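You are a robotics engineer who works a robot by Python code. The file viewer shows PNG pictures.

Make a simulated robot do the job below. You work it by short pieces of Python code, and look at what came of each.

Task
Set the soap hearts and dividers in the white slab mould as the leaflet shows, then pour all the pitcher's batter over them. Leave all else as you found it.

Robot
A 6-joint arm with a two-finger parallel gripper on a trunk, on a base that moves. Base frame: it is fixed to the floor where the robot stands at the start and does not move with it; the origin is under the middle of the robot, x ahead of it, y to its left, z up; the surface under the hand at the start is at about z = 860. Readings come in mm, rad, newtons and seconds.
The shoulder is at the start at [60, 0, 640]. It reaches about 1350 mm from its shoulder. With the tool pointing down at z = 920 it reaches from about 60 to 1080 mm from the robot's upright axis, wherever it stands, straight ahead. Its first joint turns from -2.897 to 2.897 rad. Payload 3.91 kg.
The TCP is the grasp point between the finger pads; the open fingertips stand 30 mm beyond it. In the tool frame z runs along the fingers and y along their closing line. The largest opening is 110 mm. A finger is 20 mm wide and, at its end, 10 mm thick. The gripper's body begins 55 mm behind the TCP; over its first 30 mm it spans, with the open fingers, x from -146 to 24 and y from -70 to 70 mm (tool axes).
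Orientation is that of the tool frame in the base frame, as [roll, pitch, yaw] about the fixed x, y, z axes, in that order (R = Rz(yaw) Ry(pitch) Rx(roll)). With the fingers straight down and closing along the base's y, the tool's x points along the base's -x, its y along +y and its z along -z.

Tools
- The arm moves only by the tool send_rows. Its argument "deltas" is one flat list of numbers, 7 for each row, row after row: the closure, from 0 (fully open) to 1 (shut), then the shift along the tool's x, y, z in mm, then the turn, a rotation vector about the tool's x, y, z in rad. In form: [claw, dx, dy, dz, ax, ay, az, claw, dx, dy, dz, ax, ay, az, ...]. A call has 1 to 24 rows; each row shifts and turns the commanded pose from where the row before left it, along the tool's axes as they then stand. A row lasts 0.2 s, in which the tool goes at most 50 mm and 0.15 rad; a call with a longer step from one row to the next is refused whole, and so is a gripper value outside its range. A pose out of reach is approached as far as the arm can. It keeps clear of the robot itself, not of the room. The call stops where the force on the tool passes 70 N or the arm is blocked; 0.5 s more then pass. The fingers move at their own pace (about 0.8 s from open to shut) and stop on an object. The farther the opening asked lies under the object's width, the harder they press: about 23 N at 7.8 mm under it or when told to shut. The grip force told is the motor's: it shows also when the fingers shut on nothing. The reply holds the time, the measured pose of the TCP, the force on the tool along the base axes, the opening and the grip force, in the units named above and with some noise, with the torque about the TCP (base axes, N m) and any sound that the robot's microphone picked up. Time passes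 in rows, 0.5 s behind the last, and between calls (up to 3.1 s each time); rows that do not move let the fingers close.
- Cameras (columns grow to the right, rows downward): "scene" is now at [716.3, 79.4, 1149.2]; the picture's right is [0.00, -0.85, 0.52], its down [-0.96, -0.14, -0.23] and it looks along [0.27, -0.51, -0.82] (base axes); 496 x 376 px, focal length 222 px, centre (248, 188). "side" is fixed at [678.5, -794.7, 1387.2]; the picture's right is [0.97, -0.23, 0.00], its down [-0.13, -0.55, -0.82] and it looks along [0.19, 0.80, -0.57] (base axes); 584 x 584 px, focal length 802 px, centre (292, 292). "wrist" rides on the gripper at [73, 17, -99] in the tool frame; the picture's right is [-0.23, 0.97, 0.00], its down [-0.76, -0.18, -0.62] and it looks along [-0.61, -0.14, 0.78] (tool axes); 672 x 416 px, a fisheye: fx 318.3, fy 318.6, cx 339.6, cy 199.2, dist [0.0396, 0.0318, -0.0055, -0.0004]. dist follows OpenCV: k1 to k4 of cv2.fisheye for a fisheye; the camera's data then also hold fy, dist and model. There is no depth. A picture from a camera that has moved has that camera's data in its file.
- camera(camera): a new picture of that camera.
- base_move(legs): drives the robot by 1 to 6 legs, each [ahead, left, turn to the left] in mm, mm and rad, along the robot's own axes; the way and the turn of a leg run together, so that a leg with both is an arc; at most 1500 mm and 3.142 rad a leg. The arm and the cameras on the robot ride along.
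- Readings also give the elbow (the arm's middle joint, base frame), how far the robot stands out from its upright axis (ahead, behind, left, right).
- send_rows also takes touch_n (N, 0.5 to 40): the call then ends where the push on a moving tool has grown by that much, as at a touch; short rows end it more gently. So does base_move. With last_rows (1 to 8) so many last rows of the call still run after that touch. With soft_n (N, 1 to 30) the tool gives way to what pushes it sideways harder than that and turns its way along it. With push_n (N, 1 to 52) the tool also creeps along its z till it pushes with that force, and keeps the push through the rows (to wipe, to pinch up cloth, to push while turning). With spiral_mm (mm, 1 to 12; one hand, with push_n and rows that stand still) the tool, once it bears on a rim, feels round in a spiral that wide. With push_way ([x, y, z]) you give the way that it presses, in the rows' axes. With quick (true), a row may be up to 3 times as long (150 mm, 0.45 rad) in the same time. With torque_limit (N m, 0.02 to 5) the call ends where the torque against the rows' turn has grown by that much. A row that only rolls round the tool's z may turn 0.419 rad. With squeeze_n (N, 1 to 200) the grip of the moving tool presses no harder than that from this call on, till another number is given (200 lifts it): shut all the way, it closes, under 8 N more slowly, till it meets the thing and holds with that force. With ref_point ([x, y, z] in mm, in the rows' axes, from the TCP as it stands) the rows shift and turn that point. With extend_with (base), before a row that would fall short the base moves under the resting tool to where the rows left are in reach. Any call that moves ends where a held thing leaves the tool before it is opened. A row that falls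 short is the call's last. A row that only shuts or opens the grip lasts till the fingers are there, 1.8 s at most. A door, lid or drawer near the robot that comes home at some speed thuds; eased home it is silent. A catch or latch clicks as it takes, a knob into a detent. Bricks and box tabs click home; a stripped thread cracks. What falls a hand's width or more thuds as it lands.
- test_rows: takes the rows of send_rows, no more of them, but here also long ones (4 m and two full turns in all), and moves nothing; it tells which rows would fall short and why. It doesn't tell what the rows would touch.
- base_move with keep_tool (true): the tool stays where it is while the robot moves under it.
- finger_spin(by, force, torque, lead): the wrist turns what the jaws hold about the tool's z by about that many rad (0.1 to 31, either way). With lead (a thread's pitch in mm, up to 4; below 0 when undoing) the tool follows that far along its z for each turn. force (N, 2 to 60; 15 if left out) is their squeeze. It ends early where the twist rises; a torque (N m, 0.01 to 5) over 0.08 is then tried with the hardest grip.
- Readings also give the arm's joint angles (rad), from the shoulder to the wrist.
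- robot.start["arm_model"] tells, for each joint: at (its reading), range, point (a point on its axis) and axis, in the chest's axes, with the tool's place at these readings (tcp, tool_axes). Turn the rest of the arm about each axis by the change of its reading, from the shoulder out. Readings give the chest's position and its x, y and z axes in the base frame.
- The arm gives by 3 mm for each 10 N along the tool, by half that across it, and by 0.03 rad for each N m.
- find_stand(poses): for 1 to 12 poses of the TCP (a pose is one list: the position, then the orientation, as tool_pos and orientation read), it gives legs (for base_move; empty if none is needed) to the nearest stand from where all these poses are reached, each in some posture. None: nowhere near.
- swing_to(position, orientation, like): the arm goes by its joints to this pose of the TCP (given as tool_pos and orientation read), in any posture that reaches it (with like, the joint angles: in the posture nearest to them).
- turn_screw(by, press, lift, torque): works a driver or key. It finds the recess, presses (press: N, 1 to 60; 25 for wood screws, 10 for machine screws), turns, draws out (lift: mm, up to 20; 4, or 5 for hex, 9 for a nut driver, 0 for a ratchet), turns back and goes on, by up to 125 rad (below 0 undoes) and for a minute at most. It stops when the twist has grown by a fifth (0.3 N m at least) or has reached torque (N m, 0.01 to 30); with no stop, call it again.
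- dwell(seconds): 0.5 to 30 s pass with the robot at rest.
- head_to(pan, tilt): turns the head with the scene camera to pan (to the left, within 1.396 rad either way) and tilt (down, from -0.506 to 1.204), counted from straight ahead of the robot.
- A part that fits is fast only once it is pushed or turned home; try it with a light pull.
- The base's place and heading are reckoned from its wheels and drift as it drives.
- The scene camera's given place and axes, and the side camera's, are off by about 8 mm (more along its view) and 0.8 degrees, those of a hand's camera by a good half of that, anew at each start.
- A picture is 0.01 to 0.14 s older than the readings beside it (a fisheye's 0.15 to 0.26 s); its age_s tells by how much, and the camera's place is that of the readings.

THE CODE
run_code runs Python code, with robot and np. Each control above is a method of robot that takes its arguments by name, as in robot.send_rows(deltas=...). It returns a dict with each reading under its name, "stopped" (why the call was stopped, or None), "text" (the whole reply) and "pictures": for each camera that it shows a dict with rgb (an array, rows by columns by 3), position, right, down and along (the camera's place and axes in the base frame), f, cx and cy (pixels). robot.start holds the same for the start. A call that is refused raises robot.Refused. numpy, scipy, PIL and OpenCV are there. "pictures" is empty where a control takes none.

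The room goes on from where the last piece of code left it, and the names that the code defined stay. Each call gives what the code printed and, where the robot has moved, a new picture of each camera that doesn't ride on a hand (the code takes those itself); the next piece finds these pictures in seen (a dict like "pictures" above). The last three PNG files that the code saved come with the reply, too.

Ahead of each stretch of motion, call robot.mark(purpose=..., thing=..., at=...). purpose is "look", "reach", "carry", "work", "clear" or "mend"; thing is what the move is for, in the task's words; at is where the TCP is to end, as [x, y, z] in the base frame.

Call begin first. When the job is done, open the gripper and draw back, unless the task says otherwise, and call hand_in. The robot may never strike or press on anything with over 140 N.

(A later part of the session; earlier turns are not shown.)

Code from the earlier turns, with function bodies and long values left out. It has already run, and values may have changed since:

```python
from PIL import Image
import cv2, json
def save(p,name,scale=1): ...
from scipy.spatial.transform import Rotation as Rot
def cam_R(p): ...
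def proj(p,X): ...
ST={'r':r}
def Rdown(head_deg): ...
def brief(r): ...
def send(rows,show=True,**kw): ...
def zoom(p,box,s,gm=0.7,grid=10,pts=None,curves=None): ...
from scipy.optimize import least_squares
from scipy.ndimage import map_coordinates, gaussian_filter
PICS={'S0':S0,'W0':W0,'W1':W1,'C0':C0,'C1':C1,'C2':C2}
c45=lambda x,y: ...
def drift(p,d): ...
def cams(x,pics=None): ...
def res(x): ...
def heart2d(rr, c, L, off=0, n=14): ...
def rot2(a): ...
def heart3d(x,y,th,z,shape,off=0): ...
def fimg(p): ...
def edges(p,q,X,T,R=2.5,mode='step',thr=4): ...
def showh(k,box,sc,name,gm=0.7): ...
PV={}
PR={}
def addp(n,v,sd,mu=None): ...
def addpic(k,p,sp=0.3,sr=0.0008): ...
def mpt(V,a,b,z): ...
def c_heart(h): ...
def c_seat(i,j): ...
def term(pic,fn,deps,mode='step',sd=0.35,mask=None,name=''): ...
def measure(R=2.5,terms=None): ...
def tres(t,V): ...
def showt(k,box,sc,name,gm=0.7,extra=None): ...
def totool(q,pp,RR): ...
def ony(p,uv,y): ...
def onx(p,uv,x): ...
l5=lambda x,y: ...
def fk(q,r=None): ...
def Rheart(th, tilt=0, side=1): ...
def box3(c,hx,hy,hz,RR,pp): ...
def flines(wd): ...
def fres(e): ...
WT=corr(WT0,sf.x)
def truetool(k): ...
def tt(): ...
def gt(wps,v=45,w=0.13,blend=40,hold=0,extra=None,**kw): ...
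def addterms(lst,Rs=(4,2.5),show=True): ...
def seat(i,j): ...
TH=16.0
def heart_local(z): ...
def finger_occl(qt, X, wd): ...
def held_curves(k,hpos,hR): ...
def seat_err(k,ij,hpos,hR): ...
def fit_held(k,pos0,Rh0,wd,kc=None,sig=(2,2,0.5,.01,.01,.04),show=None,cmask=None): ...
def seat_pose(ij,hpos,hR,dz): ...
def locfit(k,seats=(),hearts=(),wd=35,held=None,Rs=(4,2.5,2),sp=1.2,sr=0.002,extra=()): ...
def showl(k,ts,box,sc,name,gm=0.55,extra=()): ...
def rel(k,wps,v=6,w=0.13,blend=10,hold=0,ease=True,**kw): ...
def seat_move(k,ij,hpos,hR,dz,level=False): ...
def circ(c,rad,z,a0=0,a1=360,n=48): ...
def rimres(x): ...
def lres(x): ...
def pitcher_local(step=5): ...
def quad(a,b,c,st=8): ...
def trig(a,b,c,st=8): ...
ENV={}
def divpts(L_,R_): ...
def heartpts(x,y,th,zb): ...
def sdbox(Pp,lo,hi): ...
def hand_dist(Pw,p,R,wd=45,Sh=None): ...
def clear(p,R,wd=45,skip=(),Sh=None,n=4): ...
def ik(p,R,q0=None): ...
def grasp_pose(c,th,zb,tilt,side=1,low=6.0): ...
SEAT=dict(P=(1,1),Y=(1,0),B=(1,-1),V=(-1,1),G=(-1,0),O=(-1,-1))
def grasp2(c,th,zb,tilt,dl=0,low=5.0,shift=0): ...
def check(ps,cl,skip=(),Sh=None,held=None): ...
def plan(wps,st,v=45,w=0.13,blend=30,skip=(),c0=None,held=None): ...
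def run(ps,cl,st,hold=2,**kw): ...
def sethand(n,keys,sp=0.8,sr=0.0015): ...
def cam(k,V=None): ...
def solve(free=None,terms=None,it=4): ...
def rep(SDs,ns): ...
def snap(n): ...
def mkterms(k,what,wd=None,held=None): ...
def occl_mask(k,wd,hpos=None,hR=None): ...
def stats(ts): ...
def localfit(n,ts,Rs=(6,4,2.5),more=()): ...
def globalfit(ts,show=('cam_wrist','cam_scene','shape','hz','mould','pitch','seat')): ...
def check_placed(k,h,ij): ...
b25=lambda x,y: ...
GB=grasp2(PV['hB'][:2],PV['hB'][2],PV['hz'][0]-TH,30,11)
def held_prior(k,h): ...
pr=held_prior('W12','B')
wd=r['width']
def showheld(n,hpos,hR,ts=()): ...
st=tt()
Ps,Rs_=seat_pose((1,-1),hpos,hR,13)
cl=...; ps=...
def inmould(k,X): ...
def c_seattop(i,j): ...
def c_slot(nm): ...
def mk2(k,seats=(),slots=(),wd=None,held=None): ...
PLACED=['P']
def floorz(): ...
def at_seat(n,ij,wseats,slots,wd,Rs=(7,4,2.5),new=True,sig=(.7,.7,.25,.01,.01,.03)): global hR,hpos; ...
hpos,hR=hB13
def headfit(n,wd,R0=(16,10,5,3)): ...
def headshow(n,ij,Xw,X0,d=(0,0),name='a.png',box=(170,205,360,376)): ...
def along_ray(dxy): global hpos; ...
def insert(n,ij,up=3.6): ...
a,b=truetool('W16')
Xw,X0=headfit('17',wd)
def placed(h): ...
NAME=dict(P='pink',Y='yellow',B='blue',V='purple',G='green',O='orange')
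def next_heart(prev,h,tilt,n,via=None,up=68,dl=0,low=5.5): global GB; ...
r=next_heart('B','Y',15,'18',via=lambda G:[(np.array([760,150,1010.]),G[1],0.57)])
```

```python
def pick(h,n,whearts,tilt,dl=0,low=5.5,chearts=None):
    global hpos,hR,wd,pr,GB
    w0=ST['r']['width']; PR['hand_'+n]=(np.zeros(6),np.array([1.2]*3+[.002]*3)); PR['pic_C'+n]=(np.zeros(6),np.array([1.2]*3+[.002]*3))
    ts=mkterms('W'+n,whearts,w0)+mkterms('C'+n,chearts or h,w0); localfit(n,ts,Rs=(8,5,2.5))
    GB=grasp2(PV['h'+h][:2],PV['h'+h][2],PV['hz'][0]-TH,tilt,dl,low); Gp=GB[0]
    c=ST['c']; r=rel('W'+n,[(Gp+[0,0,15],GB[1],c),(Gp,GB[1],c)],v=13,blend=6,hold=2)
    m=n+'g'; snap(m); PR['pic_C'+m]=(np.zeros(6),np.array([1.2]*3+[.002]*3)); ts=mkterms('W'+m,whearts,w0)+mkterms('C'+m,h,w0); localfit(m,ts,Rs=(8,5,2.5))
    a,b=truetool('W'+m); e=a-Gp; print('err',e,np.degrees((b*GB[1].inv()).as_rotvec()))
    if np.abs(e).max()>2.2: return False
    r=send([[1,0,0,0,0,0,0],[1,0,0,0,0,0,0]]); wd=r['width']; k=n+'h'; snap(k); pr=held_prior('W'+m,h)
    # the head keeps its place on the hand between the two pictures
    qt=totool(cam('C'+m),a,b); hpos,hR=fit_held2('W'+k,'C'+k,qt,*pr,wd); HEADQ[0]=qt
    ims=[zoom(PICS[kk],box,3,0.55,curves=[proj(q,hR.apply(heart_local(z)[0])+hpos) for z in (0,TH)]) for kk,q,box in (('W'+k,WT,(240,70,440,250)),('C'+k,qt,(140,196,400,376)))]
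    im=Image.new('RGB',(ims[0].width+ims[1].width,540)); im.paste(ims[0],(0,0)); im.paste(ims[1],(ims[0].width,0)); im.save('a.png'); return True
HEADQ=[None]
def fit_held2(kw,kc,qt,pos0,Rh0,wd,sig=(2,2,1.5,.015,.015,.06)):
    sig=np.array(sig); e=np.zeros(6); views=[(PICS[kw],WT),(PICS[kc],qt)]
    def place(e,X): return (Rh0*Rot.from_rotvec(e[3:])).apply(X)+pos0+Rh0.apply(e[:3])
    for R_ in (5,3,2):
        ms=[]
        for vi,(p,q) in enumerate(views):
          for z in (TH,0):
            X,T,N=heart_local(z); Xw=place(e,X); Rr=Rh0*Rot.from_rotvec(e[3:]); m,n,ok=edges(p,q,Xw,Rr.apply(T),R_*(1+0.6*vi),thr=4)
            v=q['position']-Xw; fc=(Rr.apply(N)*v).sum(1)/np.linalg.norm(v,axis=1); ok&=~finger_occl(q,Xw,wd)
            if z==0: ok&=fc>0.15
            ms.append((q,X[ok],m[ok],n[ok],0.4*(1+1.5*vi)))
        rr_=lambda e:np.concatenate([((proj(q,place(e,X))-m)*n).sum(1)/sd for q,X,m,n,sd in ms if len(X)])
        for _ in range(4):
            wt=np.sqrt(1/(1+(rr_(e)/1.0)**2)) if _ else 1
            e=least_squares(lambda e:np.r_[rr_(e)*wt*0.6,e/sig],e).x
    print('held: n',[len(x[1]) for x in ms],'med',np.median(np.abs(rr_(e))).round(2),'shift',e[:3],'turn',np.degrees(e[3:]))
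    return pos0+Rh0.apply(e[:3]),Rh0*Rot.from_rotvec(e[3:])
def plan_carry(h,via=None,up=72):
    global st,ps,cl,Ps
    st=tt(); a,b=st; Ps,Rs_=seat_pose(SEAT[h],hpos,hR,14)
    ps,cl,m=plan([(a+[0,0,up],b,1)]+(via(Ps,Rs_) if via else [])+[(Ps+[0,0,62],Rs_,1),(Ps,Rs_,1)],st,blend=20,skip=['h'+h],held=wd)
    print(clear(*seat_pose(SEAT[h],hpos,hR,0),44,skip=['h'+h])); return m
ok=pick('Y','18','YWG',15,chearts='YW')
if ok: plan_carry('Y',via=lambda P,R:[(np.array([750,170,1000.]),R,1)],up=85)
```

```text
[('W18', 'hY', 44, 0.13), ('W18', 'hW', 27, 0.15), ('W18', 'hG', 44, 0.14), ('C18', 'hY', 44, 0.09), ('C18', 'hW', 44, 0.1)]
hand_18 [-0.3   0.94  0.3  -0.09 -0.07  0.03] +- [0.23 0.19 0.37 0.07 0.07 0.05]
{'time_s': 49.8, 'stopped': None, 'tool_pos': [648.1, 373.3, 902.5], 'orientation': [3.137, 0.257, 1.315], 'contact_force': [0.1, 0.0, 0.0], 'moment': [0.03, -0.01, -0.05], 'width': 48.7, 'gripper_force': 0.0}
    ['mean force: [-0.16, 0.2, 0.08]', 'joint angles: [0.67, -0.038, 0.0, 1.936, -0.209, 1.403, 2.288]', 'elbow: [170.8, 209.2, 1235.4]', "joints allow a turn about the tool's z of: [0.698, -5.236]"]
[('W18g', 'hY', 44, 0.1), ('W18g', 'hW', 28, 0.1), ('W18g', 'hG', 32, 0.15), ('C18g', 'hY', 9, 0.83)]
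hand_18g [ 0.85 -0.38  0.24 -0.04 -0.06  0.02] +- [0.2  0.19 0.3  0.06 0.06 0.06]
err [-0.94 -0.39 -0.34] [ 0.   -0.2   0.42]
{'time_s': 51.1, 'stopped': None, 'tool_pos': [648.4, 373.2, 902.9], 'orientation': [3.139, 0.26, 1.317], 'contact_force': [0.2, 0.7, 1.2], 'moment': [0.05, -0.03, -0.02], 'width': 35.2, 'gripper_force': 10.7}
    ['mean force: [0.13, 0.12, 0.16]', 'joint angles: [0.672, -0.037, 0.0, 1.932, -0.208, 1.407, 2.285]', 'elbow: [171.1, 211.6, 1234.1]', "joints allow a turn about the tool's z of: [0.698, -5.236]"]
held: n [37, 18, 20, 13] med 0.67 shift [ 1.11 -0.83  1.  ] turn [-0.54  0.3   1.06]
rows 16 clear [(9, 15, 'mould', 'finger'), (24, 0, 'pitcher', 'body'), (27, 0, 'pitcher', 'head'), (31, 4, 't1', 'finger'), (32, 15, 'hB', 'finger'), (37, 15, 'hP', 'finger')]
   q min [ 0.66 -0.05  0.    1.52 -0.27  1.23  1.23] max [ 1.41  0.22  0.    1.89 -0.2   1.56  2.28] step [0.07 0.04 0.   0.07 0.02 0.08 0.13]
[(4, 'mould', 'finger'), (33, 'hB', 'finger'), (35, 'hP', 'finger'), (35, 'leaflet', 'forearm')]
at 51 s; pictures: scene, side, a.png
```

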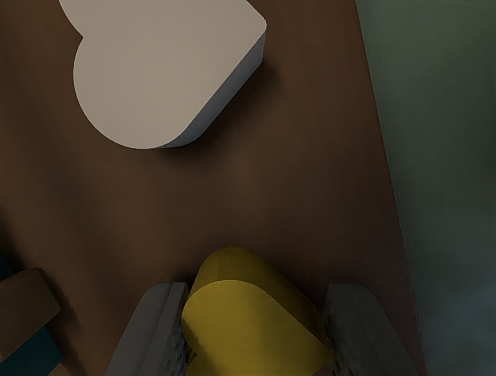

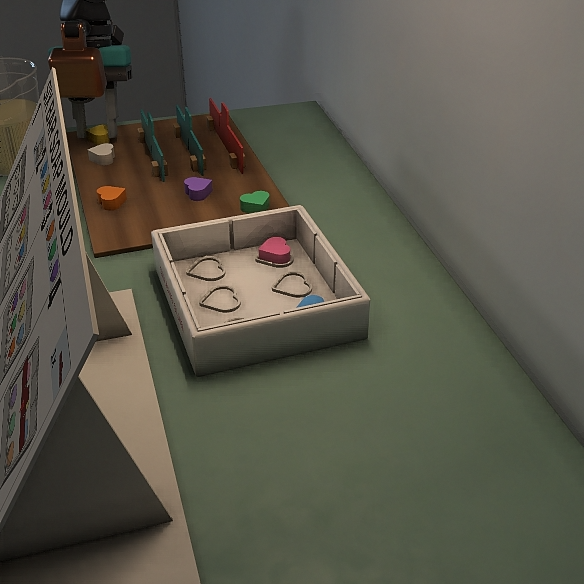

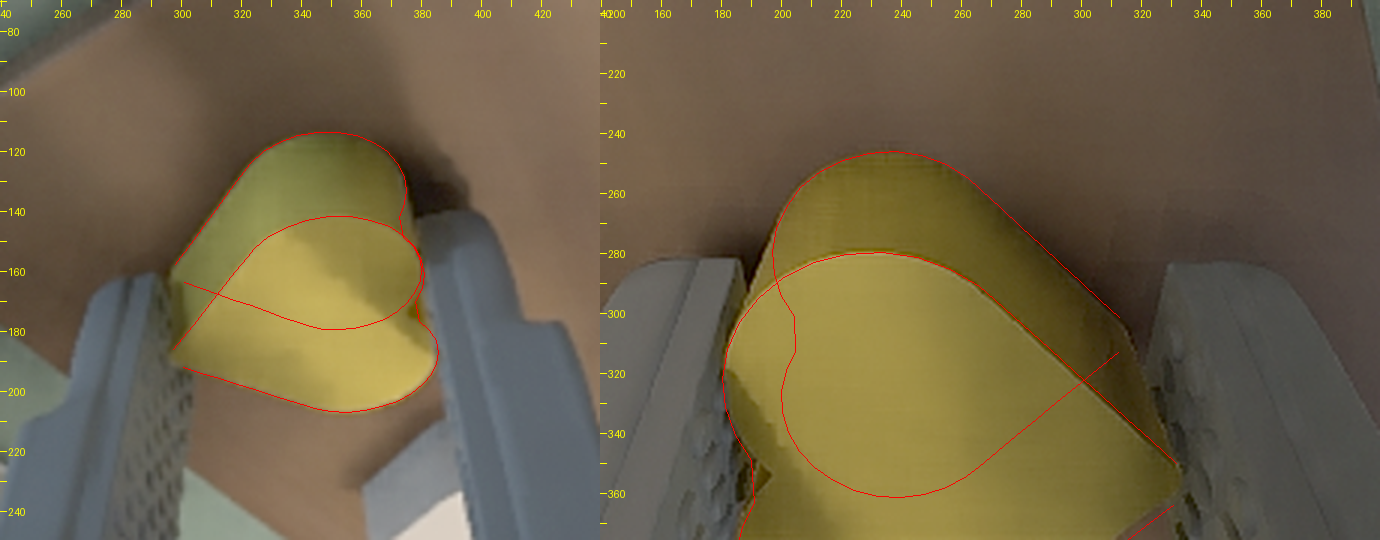

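```python
def carry(h):
    robot.mark(purpose='carry',thing=NAME[h]+' soap heart',at=list(Ps-[0,0,14])); return run(ps,cl,st,hold=2)
r=carry('Y')
ts=at_seat('19',(1,0),[(1,0),(-1,0),(-1,1),(-1,-1)],['F+','F-','B+','R'],wd,sig=(.3,.3,.3,.01,.01,.02))
Xw,X0=headfit('19',wd); headshow('19',(1,0),Xw,X0,name='b.png',box=(160,170,350,376))
```

```text
{'time_s': 54.8, 'stopped': None, 'tool_pos': [831.0, -88.4, 918.2], 'orientation': [3.136, 0.268, 1.634], 'contact_force': [0.0, -0.1, 0.0], 'moment': [0.01, -0.01, 0.05], 'width': 35.2, 'gripper_force': 10.5}
    ['mean force: [-0.12, 0.24, -0.9]', 'joint angles: [1.414, 0.218, 0.0, 1.602, -0.26, 1.218, 1.251]', 'elbow: [311.4, 146.7, 1209.4]', "joints allow a turn about the tool's z of: [1.745, -4.189]"]
   true [829.7  -86.05 920.87] err [ 0.4  -0.37 -0.24] [-0.01 -0.2  -0.28]
[('W19', 'top10', 17, 0.18), ('W19', 'top-10', 31, 0.25), ('W19', 'top-11', 40, 0.12), ('W19', 'top-1-1', 9, 0.24), ('W19', 'slotF+', 16, 0.12), ('W19', 'slotF-', 16, 0.13), ('W19', 'slotB+', 16, 0.17), ('W19', 'slotR', 16, 0.15)]
hand_19 [1.16 0.75 0.17 0.02 0.01 0.02] +- [0.24 0.19 0.19 0.06 0.08 0.05]
held: n [37, 18] med 0.4 shift [-0.03  0.11 -0.18] turn [-0.39  0.21 -0.32]
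heart-seat [ 1.71  0.3  13.73] deg [ 0.42 -0.37 -0.58]
head shift px (-9, 2) [ 2.36 -1.08 -0.11]
[('C19', 'top', 23, 0.3), ('C19', 'bot', 17, 0.14)]
at 55 s; pictures: scene, side, a.png, b.png
```

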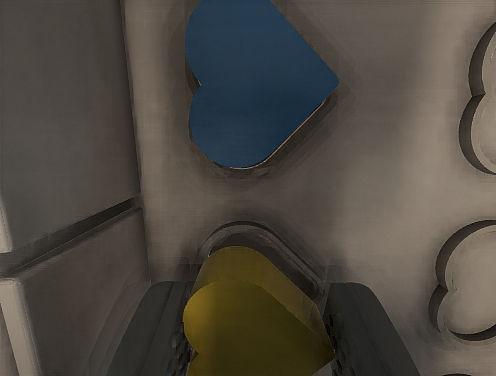

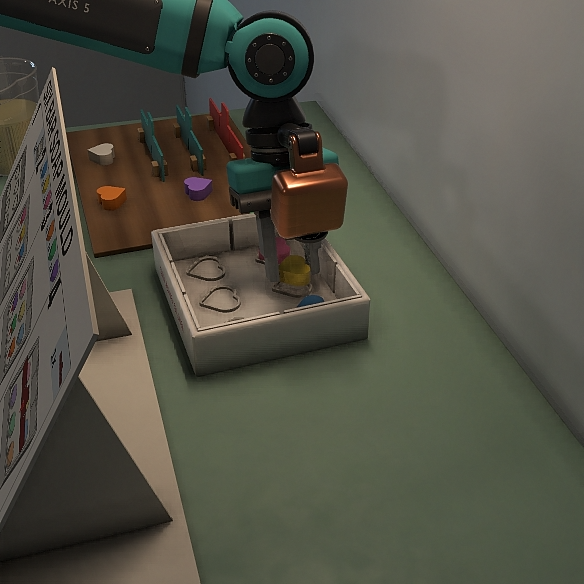

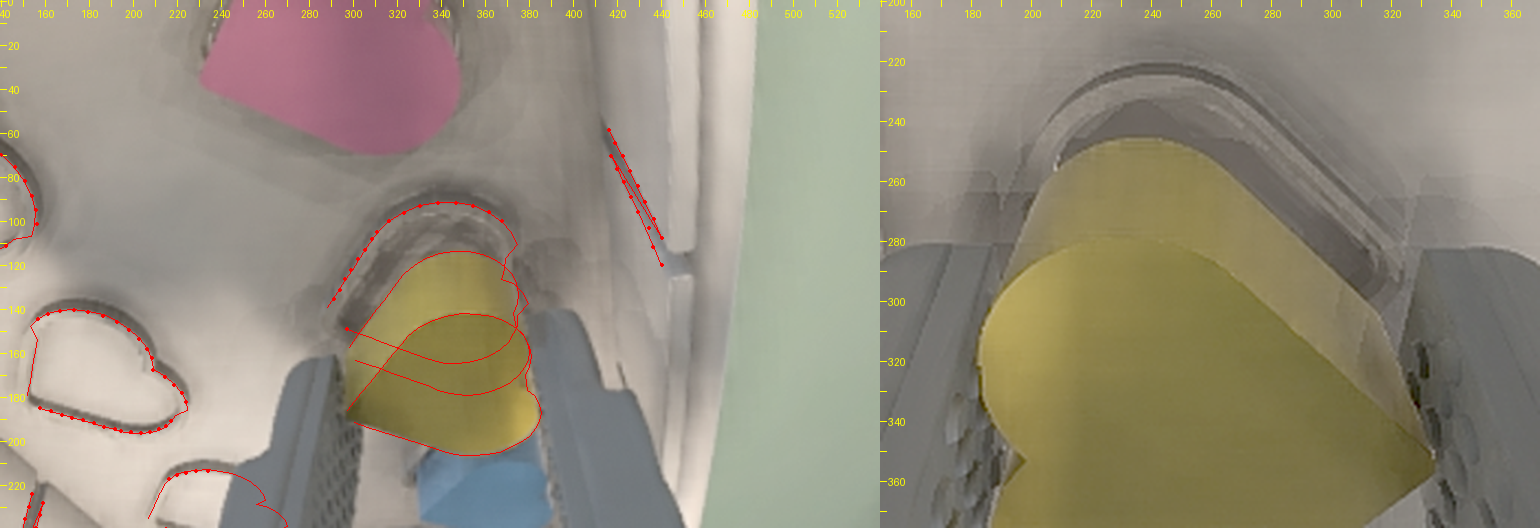

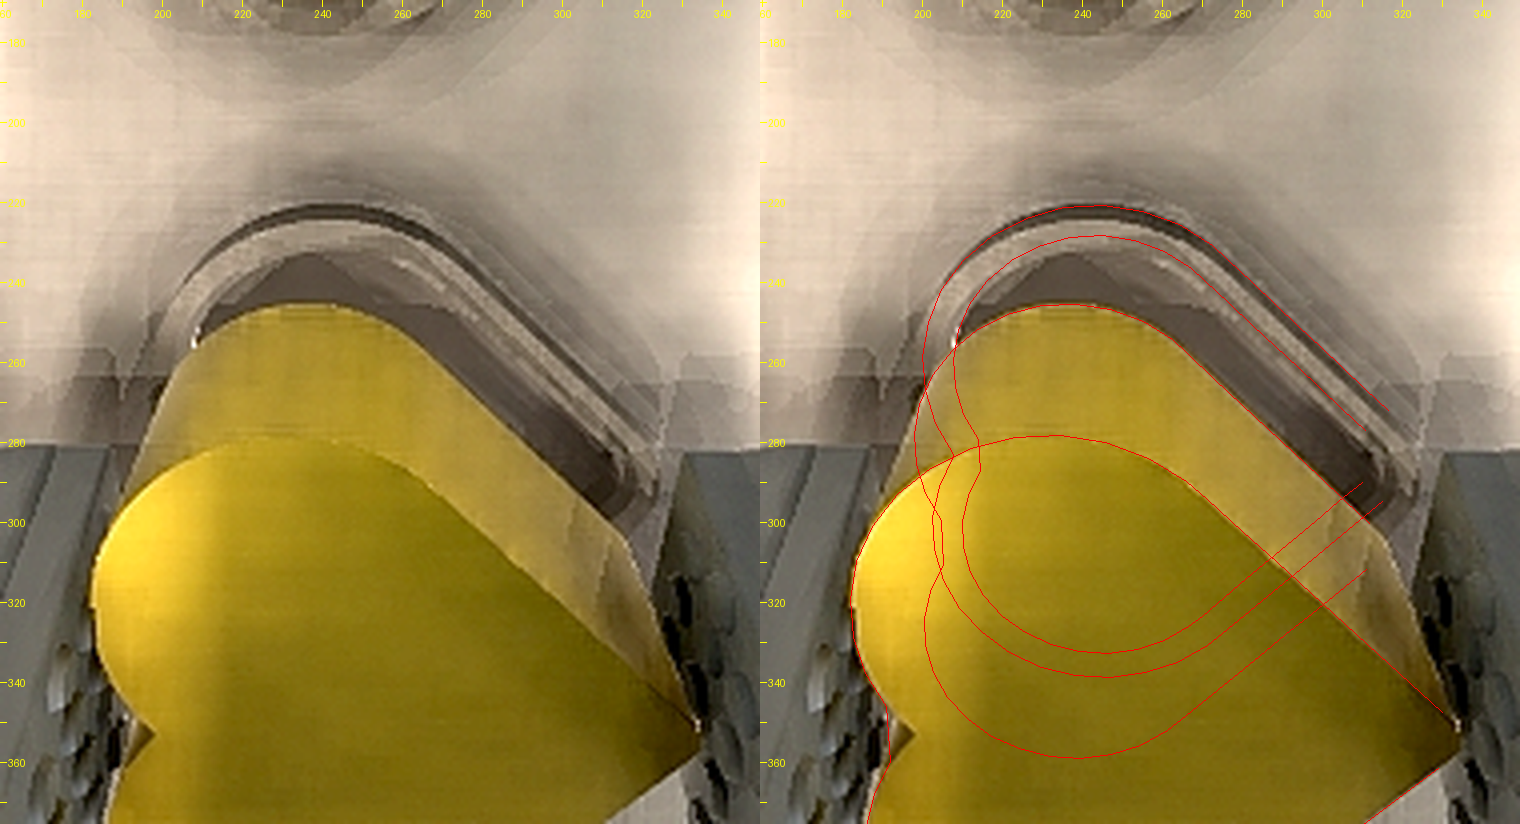

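```python
def joint(n,ij,wseats,wslots,cseats,cslots,wd,new=True,bottom=True,chearts=(),sig=(1,1,1,.008,.008,.02)):
    global hpos,hR
    if new: snap(n)
    kw,kc='W'+n,'C'+n
    PV['hand_'+n][:]=0; PV['pic_'+kw][:]=0; PR['hand_'+n]=(np.zeros(6),np.array([1.5]*3+[.002]*3))
    tw=mk2(kw,wseats,wslots,wd,(hpos,hR))
    for R_ in (7,4): measure(R_,tw); solve(free=['hand_'+n],terms=tw,it=3)
    headfit(n,wd); PR['pic_'+kc]=(np.zeros(6),np.array([2.]*3+[.003]*3))
    a,b=truetool(kw); P0=b.apply(hpos)+a; R0_=b*hR; addp('hw',np.zeros(6),sig)
    def hfn(z):
        def fn(V,q):
            X,T,N=heart_local(z); R=R0_*Rot.from_rotvec(V['hw'][3:]); Xw=R.apply(X)+P0+V['hw'][:3]; v=q['position']-Xw
            return Xw,R.apply(T),((R.apply(N)*v).sum(1)/np.linalg.norm(v,axis=1)>0.1)|(z>0)
        return fn
    th=[dict(pic=k,fn=hfn(z),deps=['hw'],mode='step',sd=0.3 if k==kw else 0.45,mask=occl_mask(k,wd),name='held%d'%z) for k in (kw,kc) for z in ((TH,0) if bottom else (TH,))]
    tc=mk2(kc,cseats,cslots,wd,(hpos,hR))
    for t in tc: t['sd']=0.6; t['Rs']=1.5
    for R_ in (4,3,2.2):
        measure(R_,tw+th+tc); S=solve(free=['hand_'+n,'pic_'+kw,'pic_'+kc,'hw'],terms=tw+th+tc,it=3)
    stats(tw+th+tc); rep(S,['hw']); a,b=truetool(kw); hpos=b.inv().apply(P0+PV['hw'][:3]-a); hR=b.inv()*R0_*Rot.from_rotvec(PV['hw'][3:]); seat_err(kw,ij,hpos,hR)
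    ims=[]
    for k,box,sc in ((kw,(150,20,510,250),2.2),(kc,(140,170,380,376),3)):
        q=cam(k); T_=[t for t in tw+th+tc if t['pic']==k]
        ims.append(zoom(PICS[k],box,sc,0.5,curves=[proj(q,t['fn'](PV,q)[0]) for t in T_ if not t['name'].startswith('slot')],pts=np.concatenate([t['m'][t['ok']] for t in T_])))
    o=Image.new('RGB',(ims[0].width+ims[1].width,618)); o.paste(ims[0],(0,0)); o.paste(ims[1],(ims[0].width,0)); o.save('a.png')
joint('19',(1,0),[(1,0),(-1,0),(-1,1),(-1,-1)],['F+','F-','B+','R'],[(1,0),(-1,0),(-1,-1)],['B-'],wd,new=False)
```

```text
head shift px (-9, 2) [ 2.36 -1.09 -0.11]
[('C19', 'top', 23, 0.3), ('C19', 'bot', 17, 0.14)]
[('W19', 'top10', 17, 0.18), ('W19', 'top-10', 31, 0.25), ('W19', 'top-11', 40, 0.13), ('W19', 'top-1-1', 9, 0.3), ('W19', 'slotF+', 16, 0.12), ('W19', 'slotF-', 16, 0.11), ('W19', 'slotB+', 16, 0.16), ('W19', 'slotR', 16, 0.14), ('W19', 'held16', 37, 0.18), ('W19', 'held0', 19, 0.13), ('C19', 'held16', 17, 0.11), ('C19', 'held0', 16, 0.12), ('C19', 'top10', 15, 0.18), ('C19', 'top-10', 21, 0.38), ('C19', 'top-1-1', 13, 0.18), ('C19', 'slotB-', 15, 0.14)]
hw [-0.14 -0.99 -0.85  0.01 -0.    0.  ] +- [0.07 0.07 0.09 0.   0.   0.  ]
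heart-seat [ 1.57 -0.68 12.87] deg [-0.   -0.32 -0.45]
at 55 s; pictures: a.png
```

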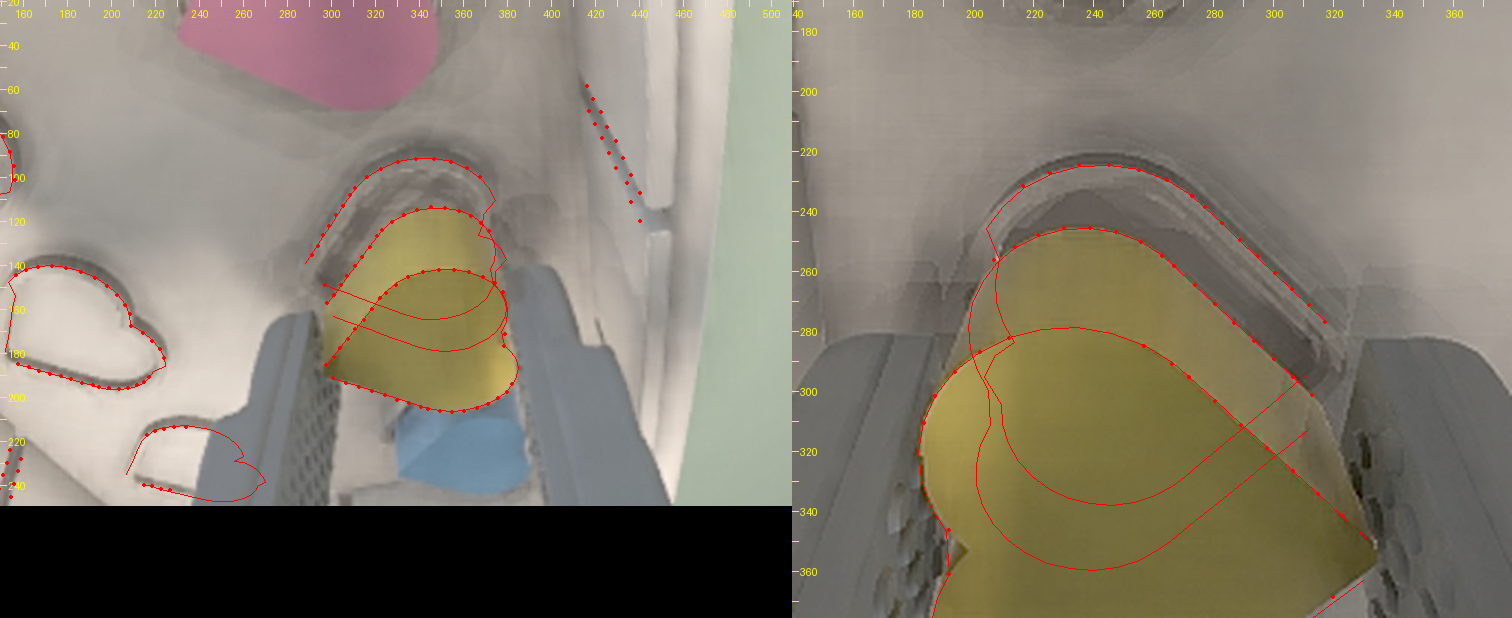

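```python
def heart_off(n,ij):
    a,b=truetool('W'+n); c,th=seat(*ij); return b.apply(hpos)+a-np.r_[c,floorz()]
def lower(n0,n1,ij,args,dz=6.0):
    P_,R_=seat_move('W'+n0,ij,hpos,hR,dz); rel('W'+n0,[(P_,R_,1)],v=5,hold=2); joint(n1,ij,*args,wd,sig=(.4,.4,.4,.005,.005,.01)); return heart_off(n1,ij)
def insert(n,ij):
    z=heart_off(n,ij)[2]; P1,R1_=seat_move('W'+n,ij,hpos,hR,max(z-0.8,3.8)); P2,_=seat_move('W'+n,ij,hpos,hR,-2.0)
    return rel('W'+n,[(P1,R1_,1),(P2,R1_,1)],v=1.6,blend=0,ease=False,hold=2,touch_n=4)
args=([(1,0),(-1,0),(-1,1),(-1,-1)],['F+','F-','B+','R'],[(1,0),(-1,0),(-1,-1)],['B-'])
o=lower('19','20',(1,0),args)
if np.hypot(*o[:2])<1.5:
    r=insert('20',(1,0)); joint('21',(1,0),*args,wd,bottom=False,sig=(.4,.4,.4,.005,.005,.01))
```

```text
{'time_s': 55.7, 'stopped': None, 'tool_pos': [828.0, -87.3, 911.4], 'orientation': [3.14, 0.269, 1.643], 'contact_force': [-0.4, 0.4, 0.2], 'moment': [0.0, -0.02, 0.03], 'width': 35.2, 'gripper_force': 10.6}
    ['mean force: [0.09, 0.14, -0.4]', 'joint angles: [1.415, 0.215, 0.0, 1.618, -0.262, 1.204, 1.246]', 'elbow: [311.7, 145.9, 1212.2]', "joints allow a turn about the tool's z of: [1.745, -4.189]"]
head shift px (-6, -15) [ 1.04  3.84 -0.54]
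[('C20', 'top', 21, 1.31), ('C20', 'bot', 7, 0.46)]
[('W20', 'top10', 0, None), ('W20', 'top-10', 31, 0.27), ('W20', 'top-11', 40, 0.15), ('W20', 'top-1-1', 8, 0.19), ('W20', 'slotF+', 16, 0.1), ('W20', 'slotF-', 16, 0.13), ('W20', 'slotB+', 16, 0.15), ('W20', 'slotR', 16, 0.13), ('W20', 'held16', 34, 0.2), ('W20', 'held0', 19, 0.14), ('C20', 'held16', 7, 0.22), ('C20', 'held0', 7, 0.72), ('C20', 'top10', 1, 0.24), ('C20', 'top-10', 3, 0.72), ('C20', 'top-1-1', 2, 0.37), ('C20', 'slotB-', 0, None)]
hw [ 0.02 -0.27  0.25 -0.   -0.   -0.  ] +- [0.08 0.16 0.18 0.   0.   0.  ]
heart-seat [-1.61 -0.61  5.5 ] deg [-0.   -0.13  0.02]
at 56 s; pictures: scene, side, a.png
```

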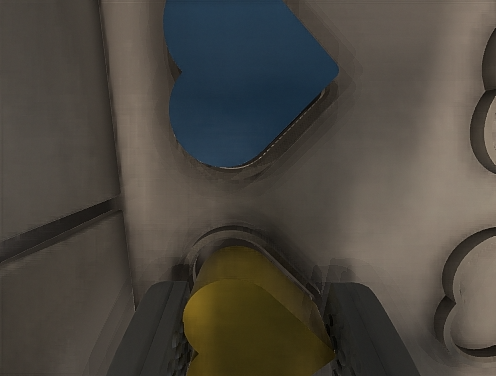

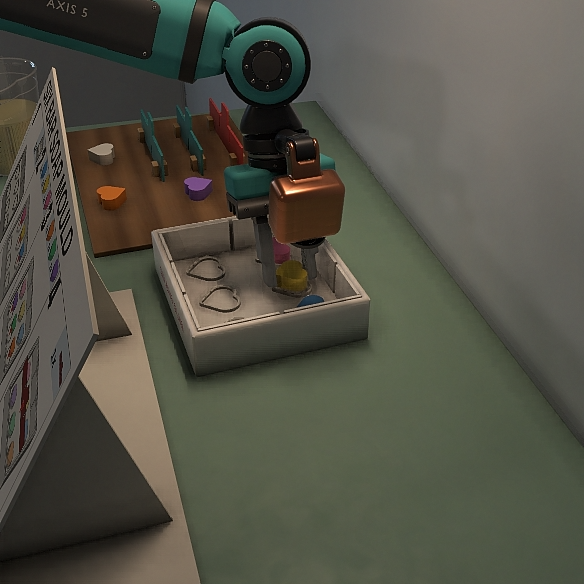

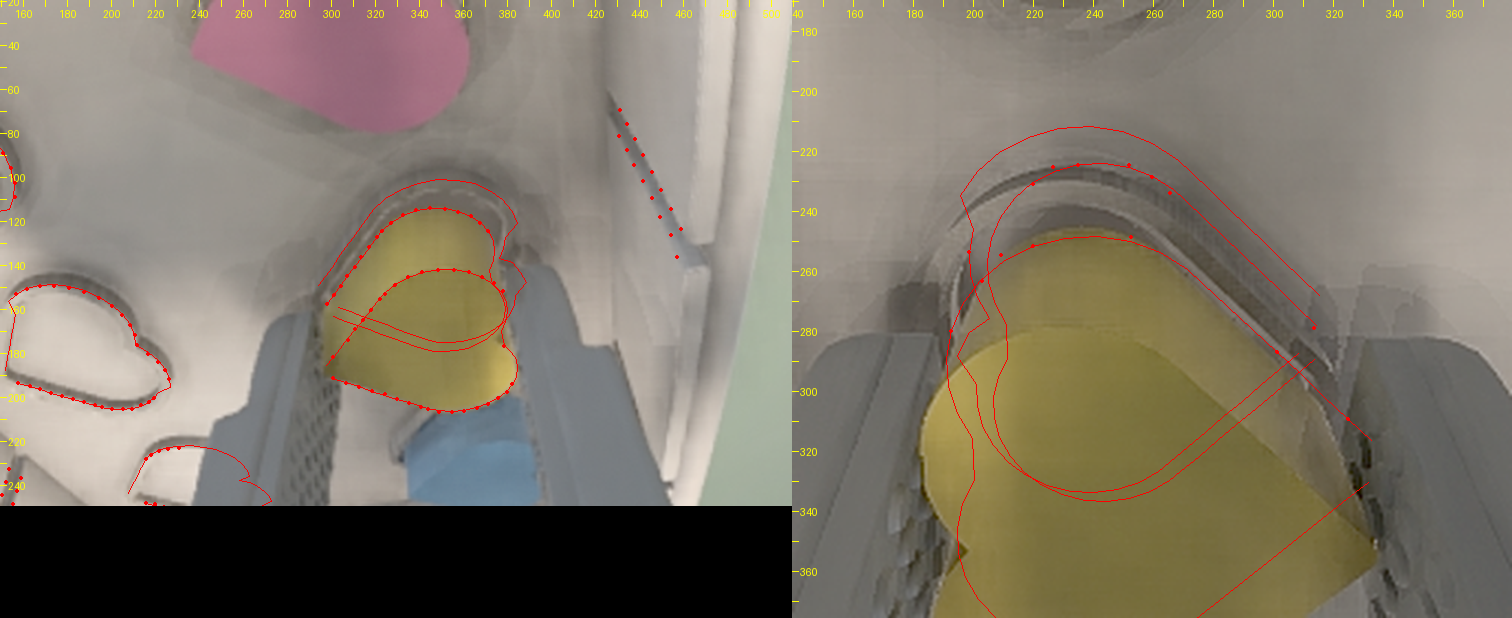

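```python
def sethead(n,qt):
    k='C'+n; a,b=truetool('W'+n); Pw=b.apply(qt['position'])+a; Rw=b.as_matrix()@cam_R(qt); PV['pic_'+k]=np.zeros(6)
    for _ in range(3):
        q=cam(k); Rq=cam_R(q); PV['pic_'+k]=PV['pic_'+k]+np.r_[Rq.T@(Pw-q['position']),Rot.from_matrix(Rq.T@Rw).as_rotvec()]
    PR['pic_'+k]=(PV['pic_'+k].copy(),np.array([1.]*3+[.004]*3))
def headinit(n,wd,rng=9):
    sethead(n,HEADQ[0]); k='C'+n; a,b=truetool('W'+n)
    X,T,N=heart_local(TH); Xw=b.apply(hR.apply(X)+hpos)+a; Nw=(b*hR).apply(N); X0=Xw-(b*hR).apply([0,0,TH])
    im=fimg(PICS[k]); ch=im/(im.sum(-1,keepdims=True)+20)*400; ch=np.dstack([ch,im.mean(-1)*0.5])
    gm=np.sqrt(sum(cv2.Sobel(ch[...,c],cv2.CV_64F,*d)**2 for c in range(4) for d in((1,0),(0,1)))); gm=gaussian_filter(np.minimum(gm,80),1.0)
    q=cam(k); v=q['position']-X0; vis=(Nw*v).sum(1)/np.linalg.norm(v,axis=1)>0.08
    uv=np.r_[proj(q,Xw),proj(q,X0[vis])]; uv=uv[uv[:,1]<364]
    best=max((map_coordinates(gm,[uv[:,1]+dv,uv[:,0]+du],order=1,mode='constant').mean(),du,dv) for du in range(-rng,rng+1) for dv in range(-rng,rng+1))
    zc=(Xw.mean(0)-q['position'])@q['along']; PV['pic_'+k][:2]-=np.array(best[1:])*zc/q['f']; print('head shift',best[1:])
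def joint(n,ij,wseats,wslots,cseats,cslots,wd,new=True,bottom=True,sig=(1,1,1,.008,.008,.02)):
    global hpos,hR
    if new: snap(n)
    kw,kc='W'+n,'C'+n
    PV['hand_'+n][:]=0; PV['pic_'+kw][:]=0; PR['hand_'+n]=(np.zeros(6),np.array([1.5]*3+[.002]*3))
    tw=mk2(kw,wseats,wslots,wd,(hpos,hR))
    for R_ in (7,4): measure(R_,tw); solve(free=['hand_'+n],terms=tw,it=3)
    headinit(n,wd)
    a,b=truetool(kw); P0=b.apply(hpos)+a; R0_=b*hR; addp('hw',np.zeros(6),sig)
    def hfn(z):
        def fn(V,q):
            X,T,N=heart_local(z); R=R0_*Rot.from_rotvec(V['hw'][3:]); Xw=R.apply(X)+P0+V['hw'][:3]; v=q['position']-Xw
            return Xw,R.apply(T),((R.apply(N)*v).sum(1)/np.linalg.norm(v,axis=1)>0.1)|(z>0)
        return fn
    th=[dict(pic=k,fn=hfn(z),deps=['hw'],mode='step',sd=0.3 if k==kw else 0.45,mask=occl_mask(k,wd),name='held%d'%z) for k in (kw,kc) for z in ((TH,0) if bottom else (TH,))]
    tc=mk2(kc,cseats,cslots,wd,(hpos,hR))
    for t in tc: t['sd']=0.6; t['Rs']=1.5
    for R_ in (4,3,2.2):
        measure(R_,tw+th+tc); S=solve(free=['hand_'+n,'pic_'+kw,'pic_'+kc,'hw'],terms=tw+th+tc,it=3)
    stats(tw+th+tc); rep(S,['hw']); a,b=truetool(kw); hpos=b.inv().apply(P0+PV['hw'][:3]-a); hR=b.inv()*R0_*Rot.from_rotvec(PV['hw'][3:]); seat_err(kw,ij,hpos,hR)
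    HEADQ[0]=totool(cam(kc),a,b); ims=[]
    for k,box,sc in ((kw,(150,20,510,250),2.2),(kc,(140,170,380,376),3)):
        q=cam(k); T_=[t for t in tw+th+tc if t['pic']==k]
        ims.append(zoom(PICS[k],box,sc,0.5,curves=[proj(q,t['fn'](PV,q)[0]) for t in T_ if not t['name'].startswith('slot')],pts=np.concatenate([t['m'][t['ok']] for t in T_])))
    o=Image.new('RGB',(ims[0].width+ims[1].width,618)); o.paste(ims[0],(0,0)); o.paste(ims[1],(ims[0].width,0)); o.save('a.png')
HEADQ[0]=totool(cam('C19'),*truetool('W19')); print(HEADQ[0]['position'])
joint('20',(1,0),*args,wd,new=False,sig=(.5,.5,.5,.005,.005,.01))
```

```text
[-58.95   1.7   -7.51]
head shift (-1, 0)
[('W20', 'top10', 0, None), ('W20', 'top-10', 31, 0.27), ('W20', 'top-11', 40, 0.15), ('W20', 'top-1-1', 8, 0.19), ('W20', 'slotF+', 16, 0.11), ('W20', 'slotF-', 16, 0.15), ('W20', 'slotB+', 16, 0.24), ('W20', 'slotR', 16, 0.13), ('W20', 'held16', 36, 0.25), ('W20', 'held0', 18, 0.16), ('C20', 'held16', 20, 0.33), ('C20', 'held0', 11, 0.26), ('C20', 'top10', 9, 0.32), ('C20', 'top-10', 18, 0.37), ('C20', 'top-1-1', 6, 0.2), ('C20', 'slotB-', 12, 0.2)]
hw [0.17 0.28 0.89 0.   0.   0.  ] +- [0.07 0.08 0.13 0.   0.   0.  ]
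heart-seat [-1.56 -0.16  6.07] deg [-0.15 -0.11  0.14]
at 56 s; pictures: a.png
```

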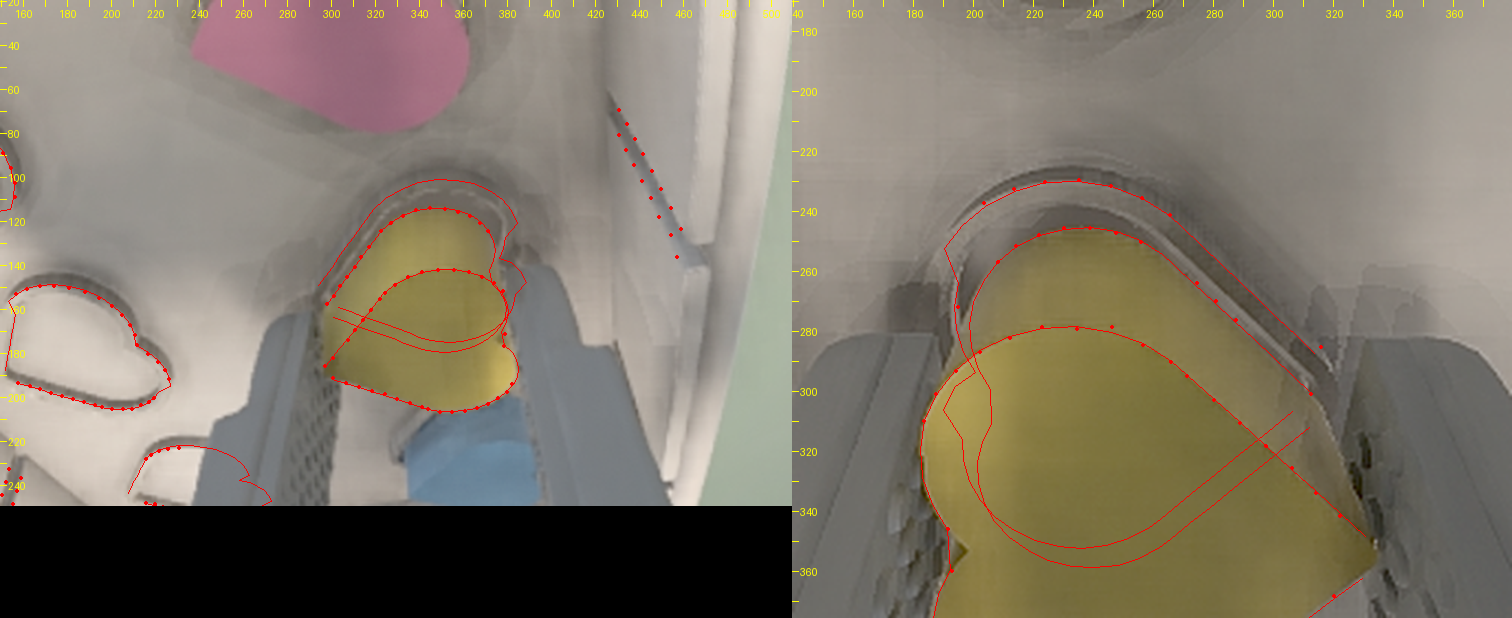

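```python
def insert(n,ij,gain=0.75,touch=4):
    o=heart_off(n,ij); z=o[2]; P1,R1_=seat_move('W'+n,ij,hpos,hR,max(z-0.8,3.8)); P2,_=seat_move('W'+n,ij,hpos,hR,-2.0); d=np.r_[o[:2]*(1-gain),0]
    return rel('W'+n,[(P1+d,R1_,1),(P2+d,R1_,1)],v=1.6,blend=0,ease=False,hold=2,touch_n=touch)
r=insert('20',(1,0)); joint('21',(1,0),*args,wd,bottom=False,sig=(.4,.4,.4,.005,.005,.01))
```

```text
{'time_s': 57.3, 'stopped': "stopped in row 6: the force on the tool changed by as much as was asked; the commanded pose now lies on the row's line, as far along as the tool got", 'tool_pos': [830.2, -86.5, 907.4], 'orientation': [3.136, 0.271, 1.64], 'contact_force': [2.1, -1.2, -0.2], 'moment': [-0.04, -0.11, -0.01], 'width': 35.2, 'gripper_force': 11.0}
    ['joint angles: [1.414, 0.215, 0.0, 1.625, -0.264, 1.196, 1.25]', 'elbow: [310.3, 145.2, 1208.8]', "joints allow a turn about the tool's z of: [1.745, -4.189]", "stopped in row 6: the force on the tool changed by as much as was asked; the commanded pose now lies on the row's line, as far along as the tool got"]
head shift (0, 0)
[('W21', 'top10', 2, 0.16), ('W21', 'top-10', 31, 0.32), ('W21', 'top-11', 39, 0.2), ('W21', 'top-1-1', 8, 0.35), ('W21', 'slotF+', 16, 0.14), ('W21', 'slotF-', 16, 0.08), ('W21', 'slotB+', 16, 0.28), ('W21', 'slotR', 16, 0.3), ('W21', 'held16', 34, 0.25), ('C21', 'held16', 20, 0.18), ('C21', 'top10', 7, 0.5), ('C21', 'top-10', 15, 0.32), ('C21', 'top-1-1', 0, None), ('C21', 'slotB-', 11, 0.32)]
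hw [ 0.08  0.16  0.04 -0.    0.   -0.  ] +- [0.09 0.11 0.11 0.   0.   0.  ]
heart-seat [-0.45  0.6   1.97] deg [-0.16 -0.49  0.01]
at 57 s; pictures: scene, side, a.png
```

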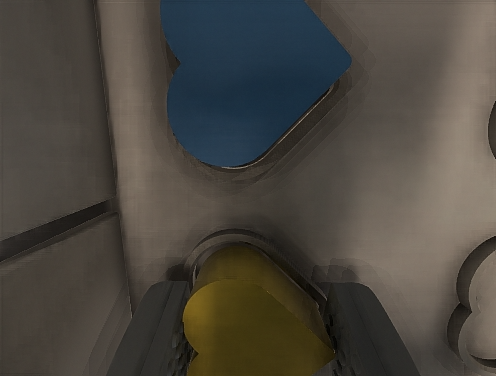

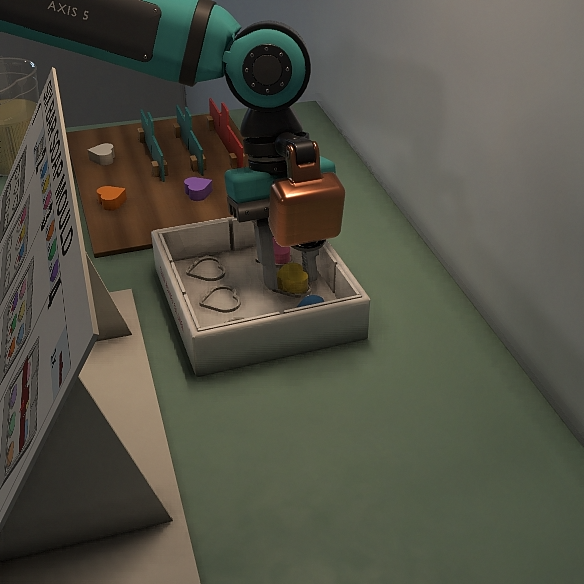

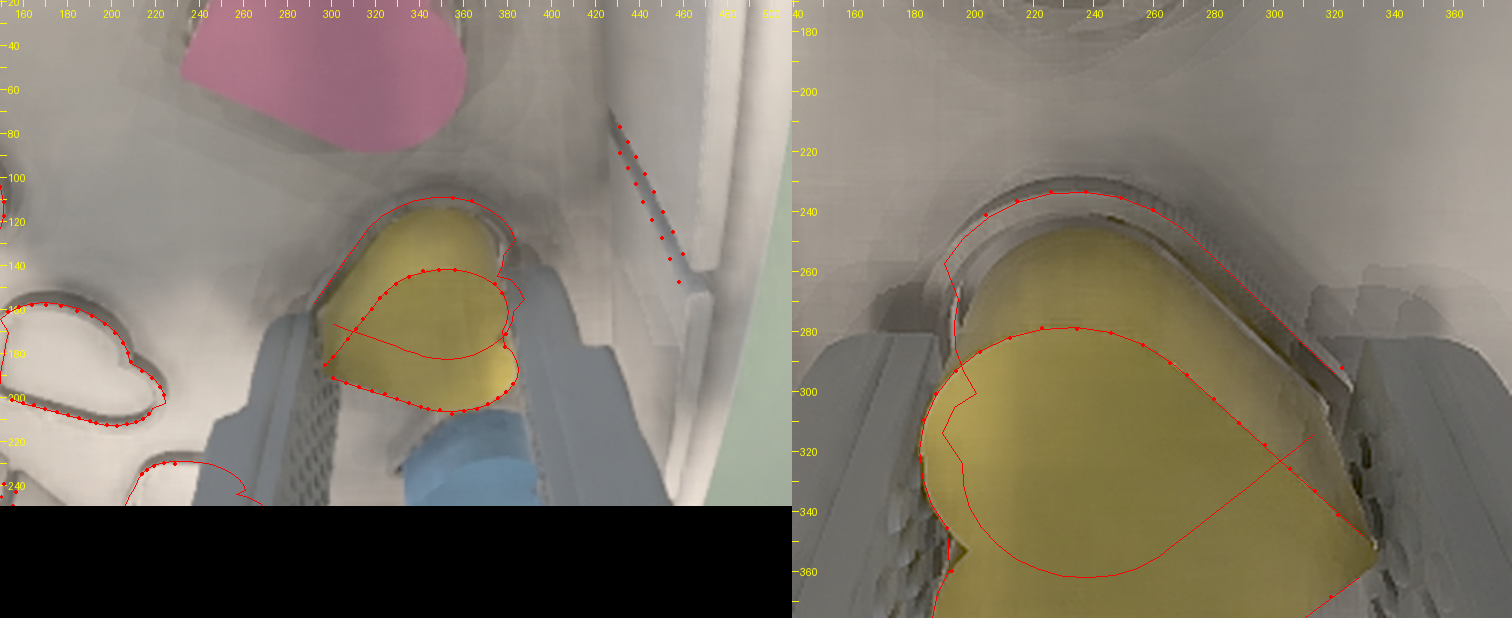

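```python
def finish(n,ij):
    o=heart_off(n,ij); a,b=truetool('W'+n); d=-o[:2]*0.9
    return rel('W'+n,[(a+np.r_[d,-0.7],b,1),(a+np.r_[d,-o[2]-2.5],b,1)],v=1.5,blend=0,ease=False,hold=3,touch_n=5)
r=finish('21',(1,0)); joint('22',(1,0),*args,wd,bottom=False,sig=(.4,.4,.4,.005,.005,.01))
```

```text
{'time_s': 58.8, 'stopped': "stopped in row 5: the force on the tool changed by as much as was asked; the commanded pose now lies on the row's line, as far along as the tool got", 'tool_pos': [829.2, -87.0, 906.7], 'orientation': [3.14, 0.27, 1.641], 'contact_force': [-1.4, -1.3, 0.9], 'moment': [0.0, 0.03, 0.0], 'width': 35.2, 'gripper_force': 10.6}
    ['joint angles: [1.414, 0.218, 0.0, 1.623, -0.264, 1.197, 1.25]', 'elbow: [308.9, 145.9, 1206.3]', "joints allow a turn about the tool's z of: [1.745, -4.189]", "stopped in row 5: the force on the tool changed by as much as was asked; the commanded pose now lies on the row's line, as far along as the tool got"]
head shift (0, -1)
[('W22', 'top10', 0, None), ('W22', 'top-10', 31, 0.24), ('W22', 'top-11', 40, 0.23), ('W22', 'top-1-1', 8, 0.36), ('W22', 'slotF+', 16, 0.12), ('W22', 'slotF-', 16, 0.16), ('W22', 'slotB+', 16, 0.24), ('W22', 'slotR', 16, 0.13), ('W22', 'held16', 32, 0.23), ('C22', 'held16', 18, 0.26), ('C22', 'top10', 7, 0.43), ('C22', 'top-10', 14, 0.22), ('C22', 'top-1-1', 0, None), ('C22', 'slotB-', 10, 0.13)]
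hw [ 0.04  0.06  0.01 -0.    0.   -0.  ] +- [0.09 0.11 0.13 0.   0.   0.  ]
heart-seat [-0.32  0.26  0.86] deg [-0.04 -0.41 -0.05]
at 59 s; pictures: scene, side, a.png
```

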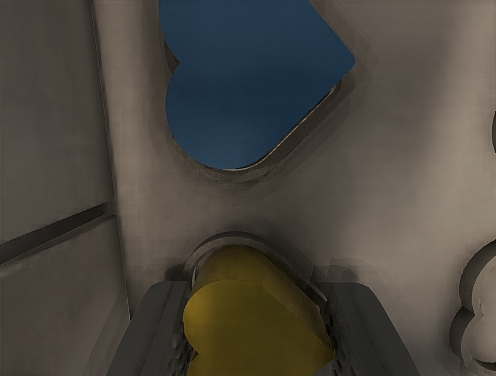

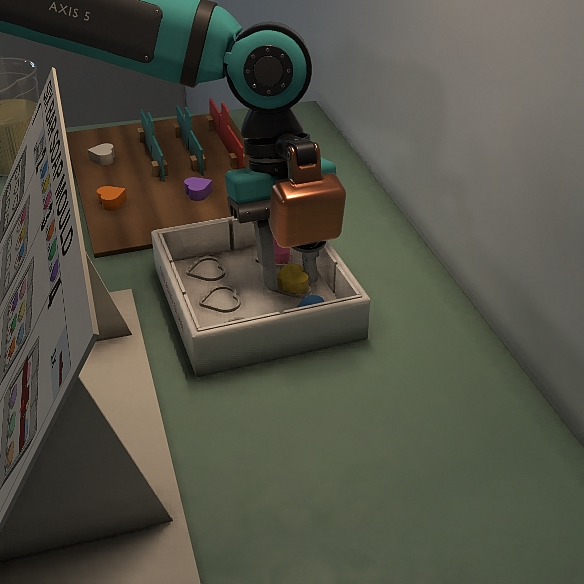

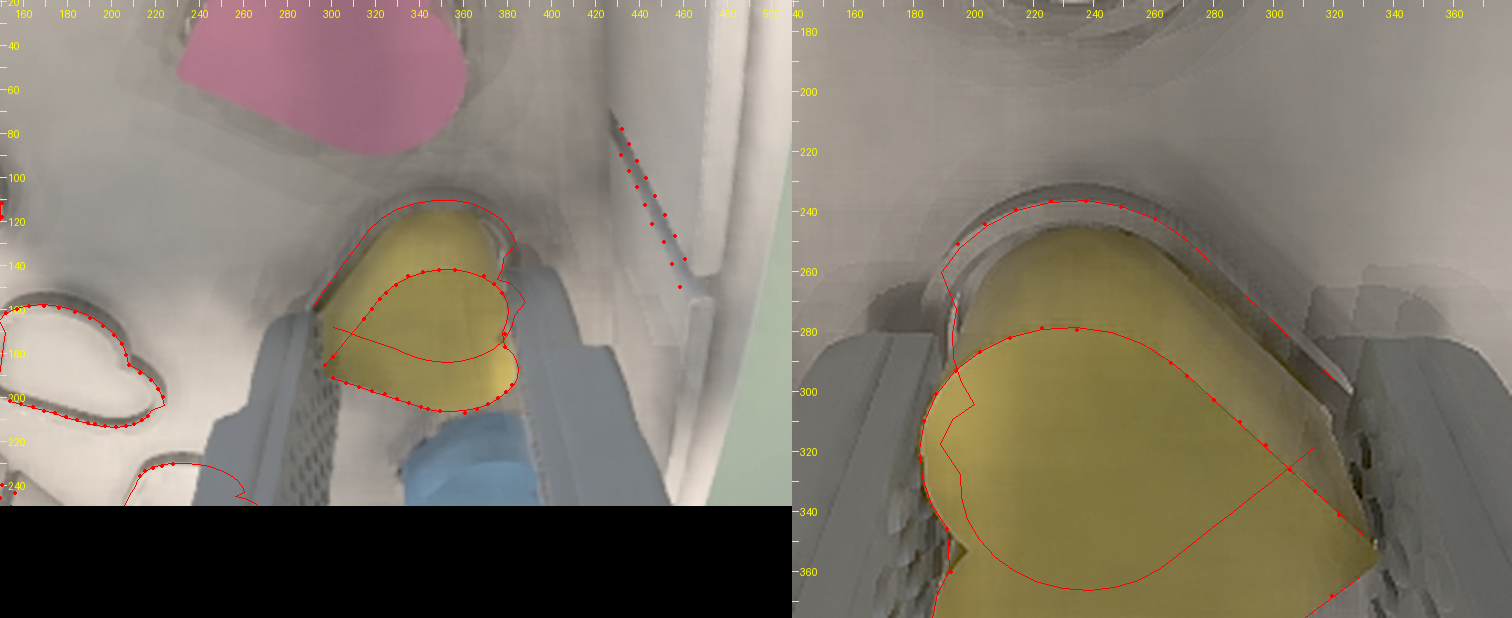

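```python
def Rlean(head,tilt): return Rdown(head)*Rot.from_rotvec([0,-np.radians(tilt),0])
r=next_heart('Y','O',38,'23',via=lambda G:[(np.array([760,40,1000.]),Rlean(5,22),0.57)],low=5.0)
check_placed('S23','Y',(1,0)); check_placed('S23','P',(1,1))
zoom(PICS['S23'],(0,0,400,380),3).save('b.png')
```

```text
rows 30 clear [(10, 0, 'mould', 'finger'), (16, 21, 'leaflet', 'wrist'), (26, 22, 'leaflet', 'forearm'), (31, 21, 'leaflet', 'wcam'), (35, 29, 'mould', 'wcam'), (37, 0, 'hB', 'finger')]
   q min [ 1.38 -0.08  0.    1.53 -0.26  1.04 -2.22] max [1.44 0.21 0.   1.94 0.58 1.69 1.25] step [0.02 0.03 0.   0.05 0.07 0.06 0.16]
{'time_s': 66.5, 'stopped': None, 'tool_pos': [657.8, 151.4, 928.7], 'orientation': [-3.136, 0.664, -1.304], 'contact_force': [-0.2, 0.2, 0.5], 'moment': [-0.01, 0.01, 0.02], 'width': 48.4, 'gripper_force': 0.1}
    ['mean force: [-0.05, -0.08, -0.64]', 'joint angles: [1.389, -0.016, 0.0, 1.932, 0.55, 1.613, -2.231]', 'elbow: [179.6, 190.3, 1234.2]', "joints allow a turn about the tool's z of: [5.236, -0.698]"]
   true [656.66 147.01 930.68] err [ 0.15 -4.46  1.74] [ 0.26 -0.27  0.01]
Y top over expected -0.49 res 0.33949999999999997
P top over expected -0.47 res 0.17149999999999999
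at 67 s; pictures: scene, side, a.png, b.png
```

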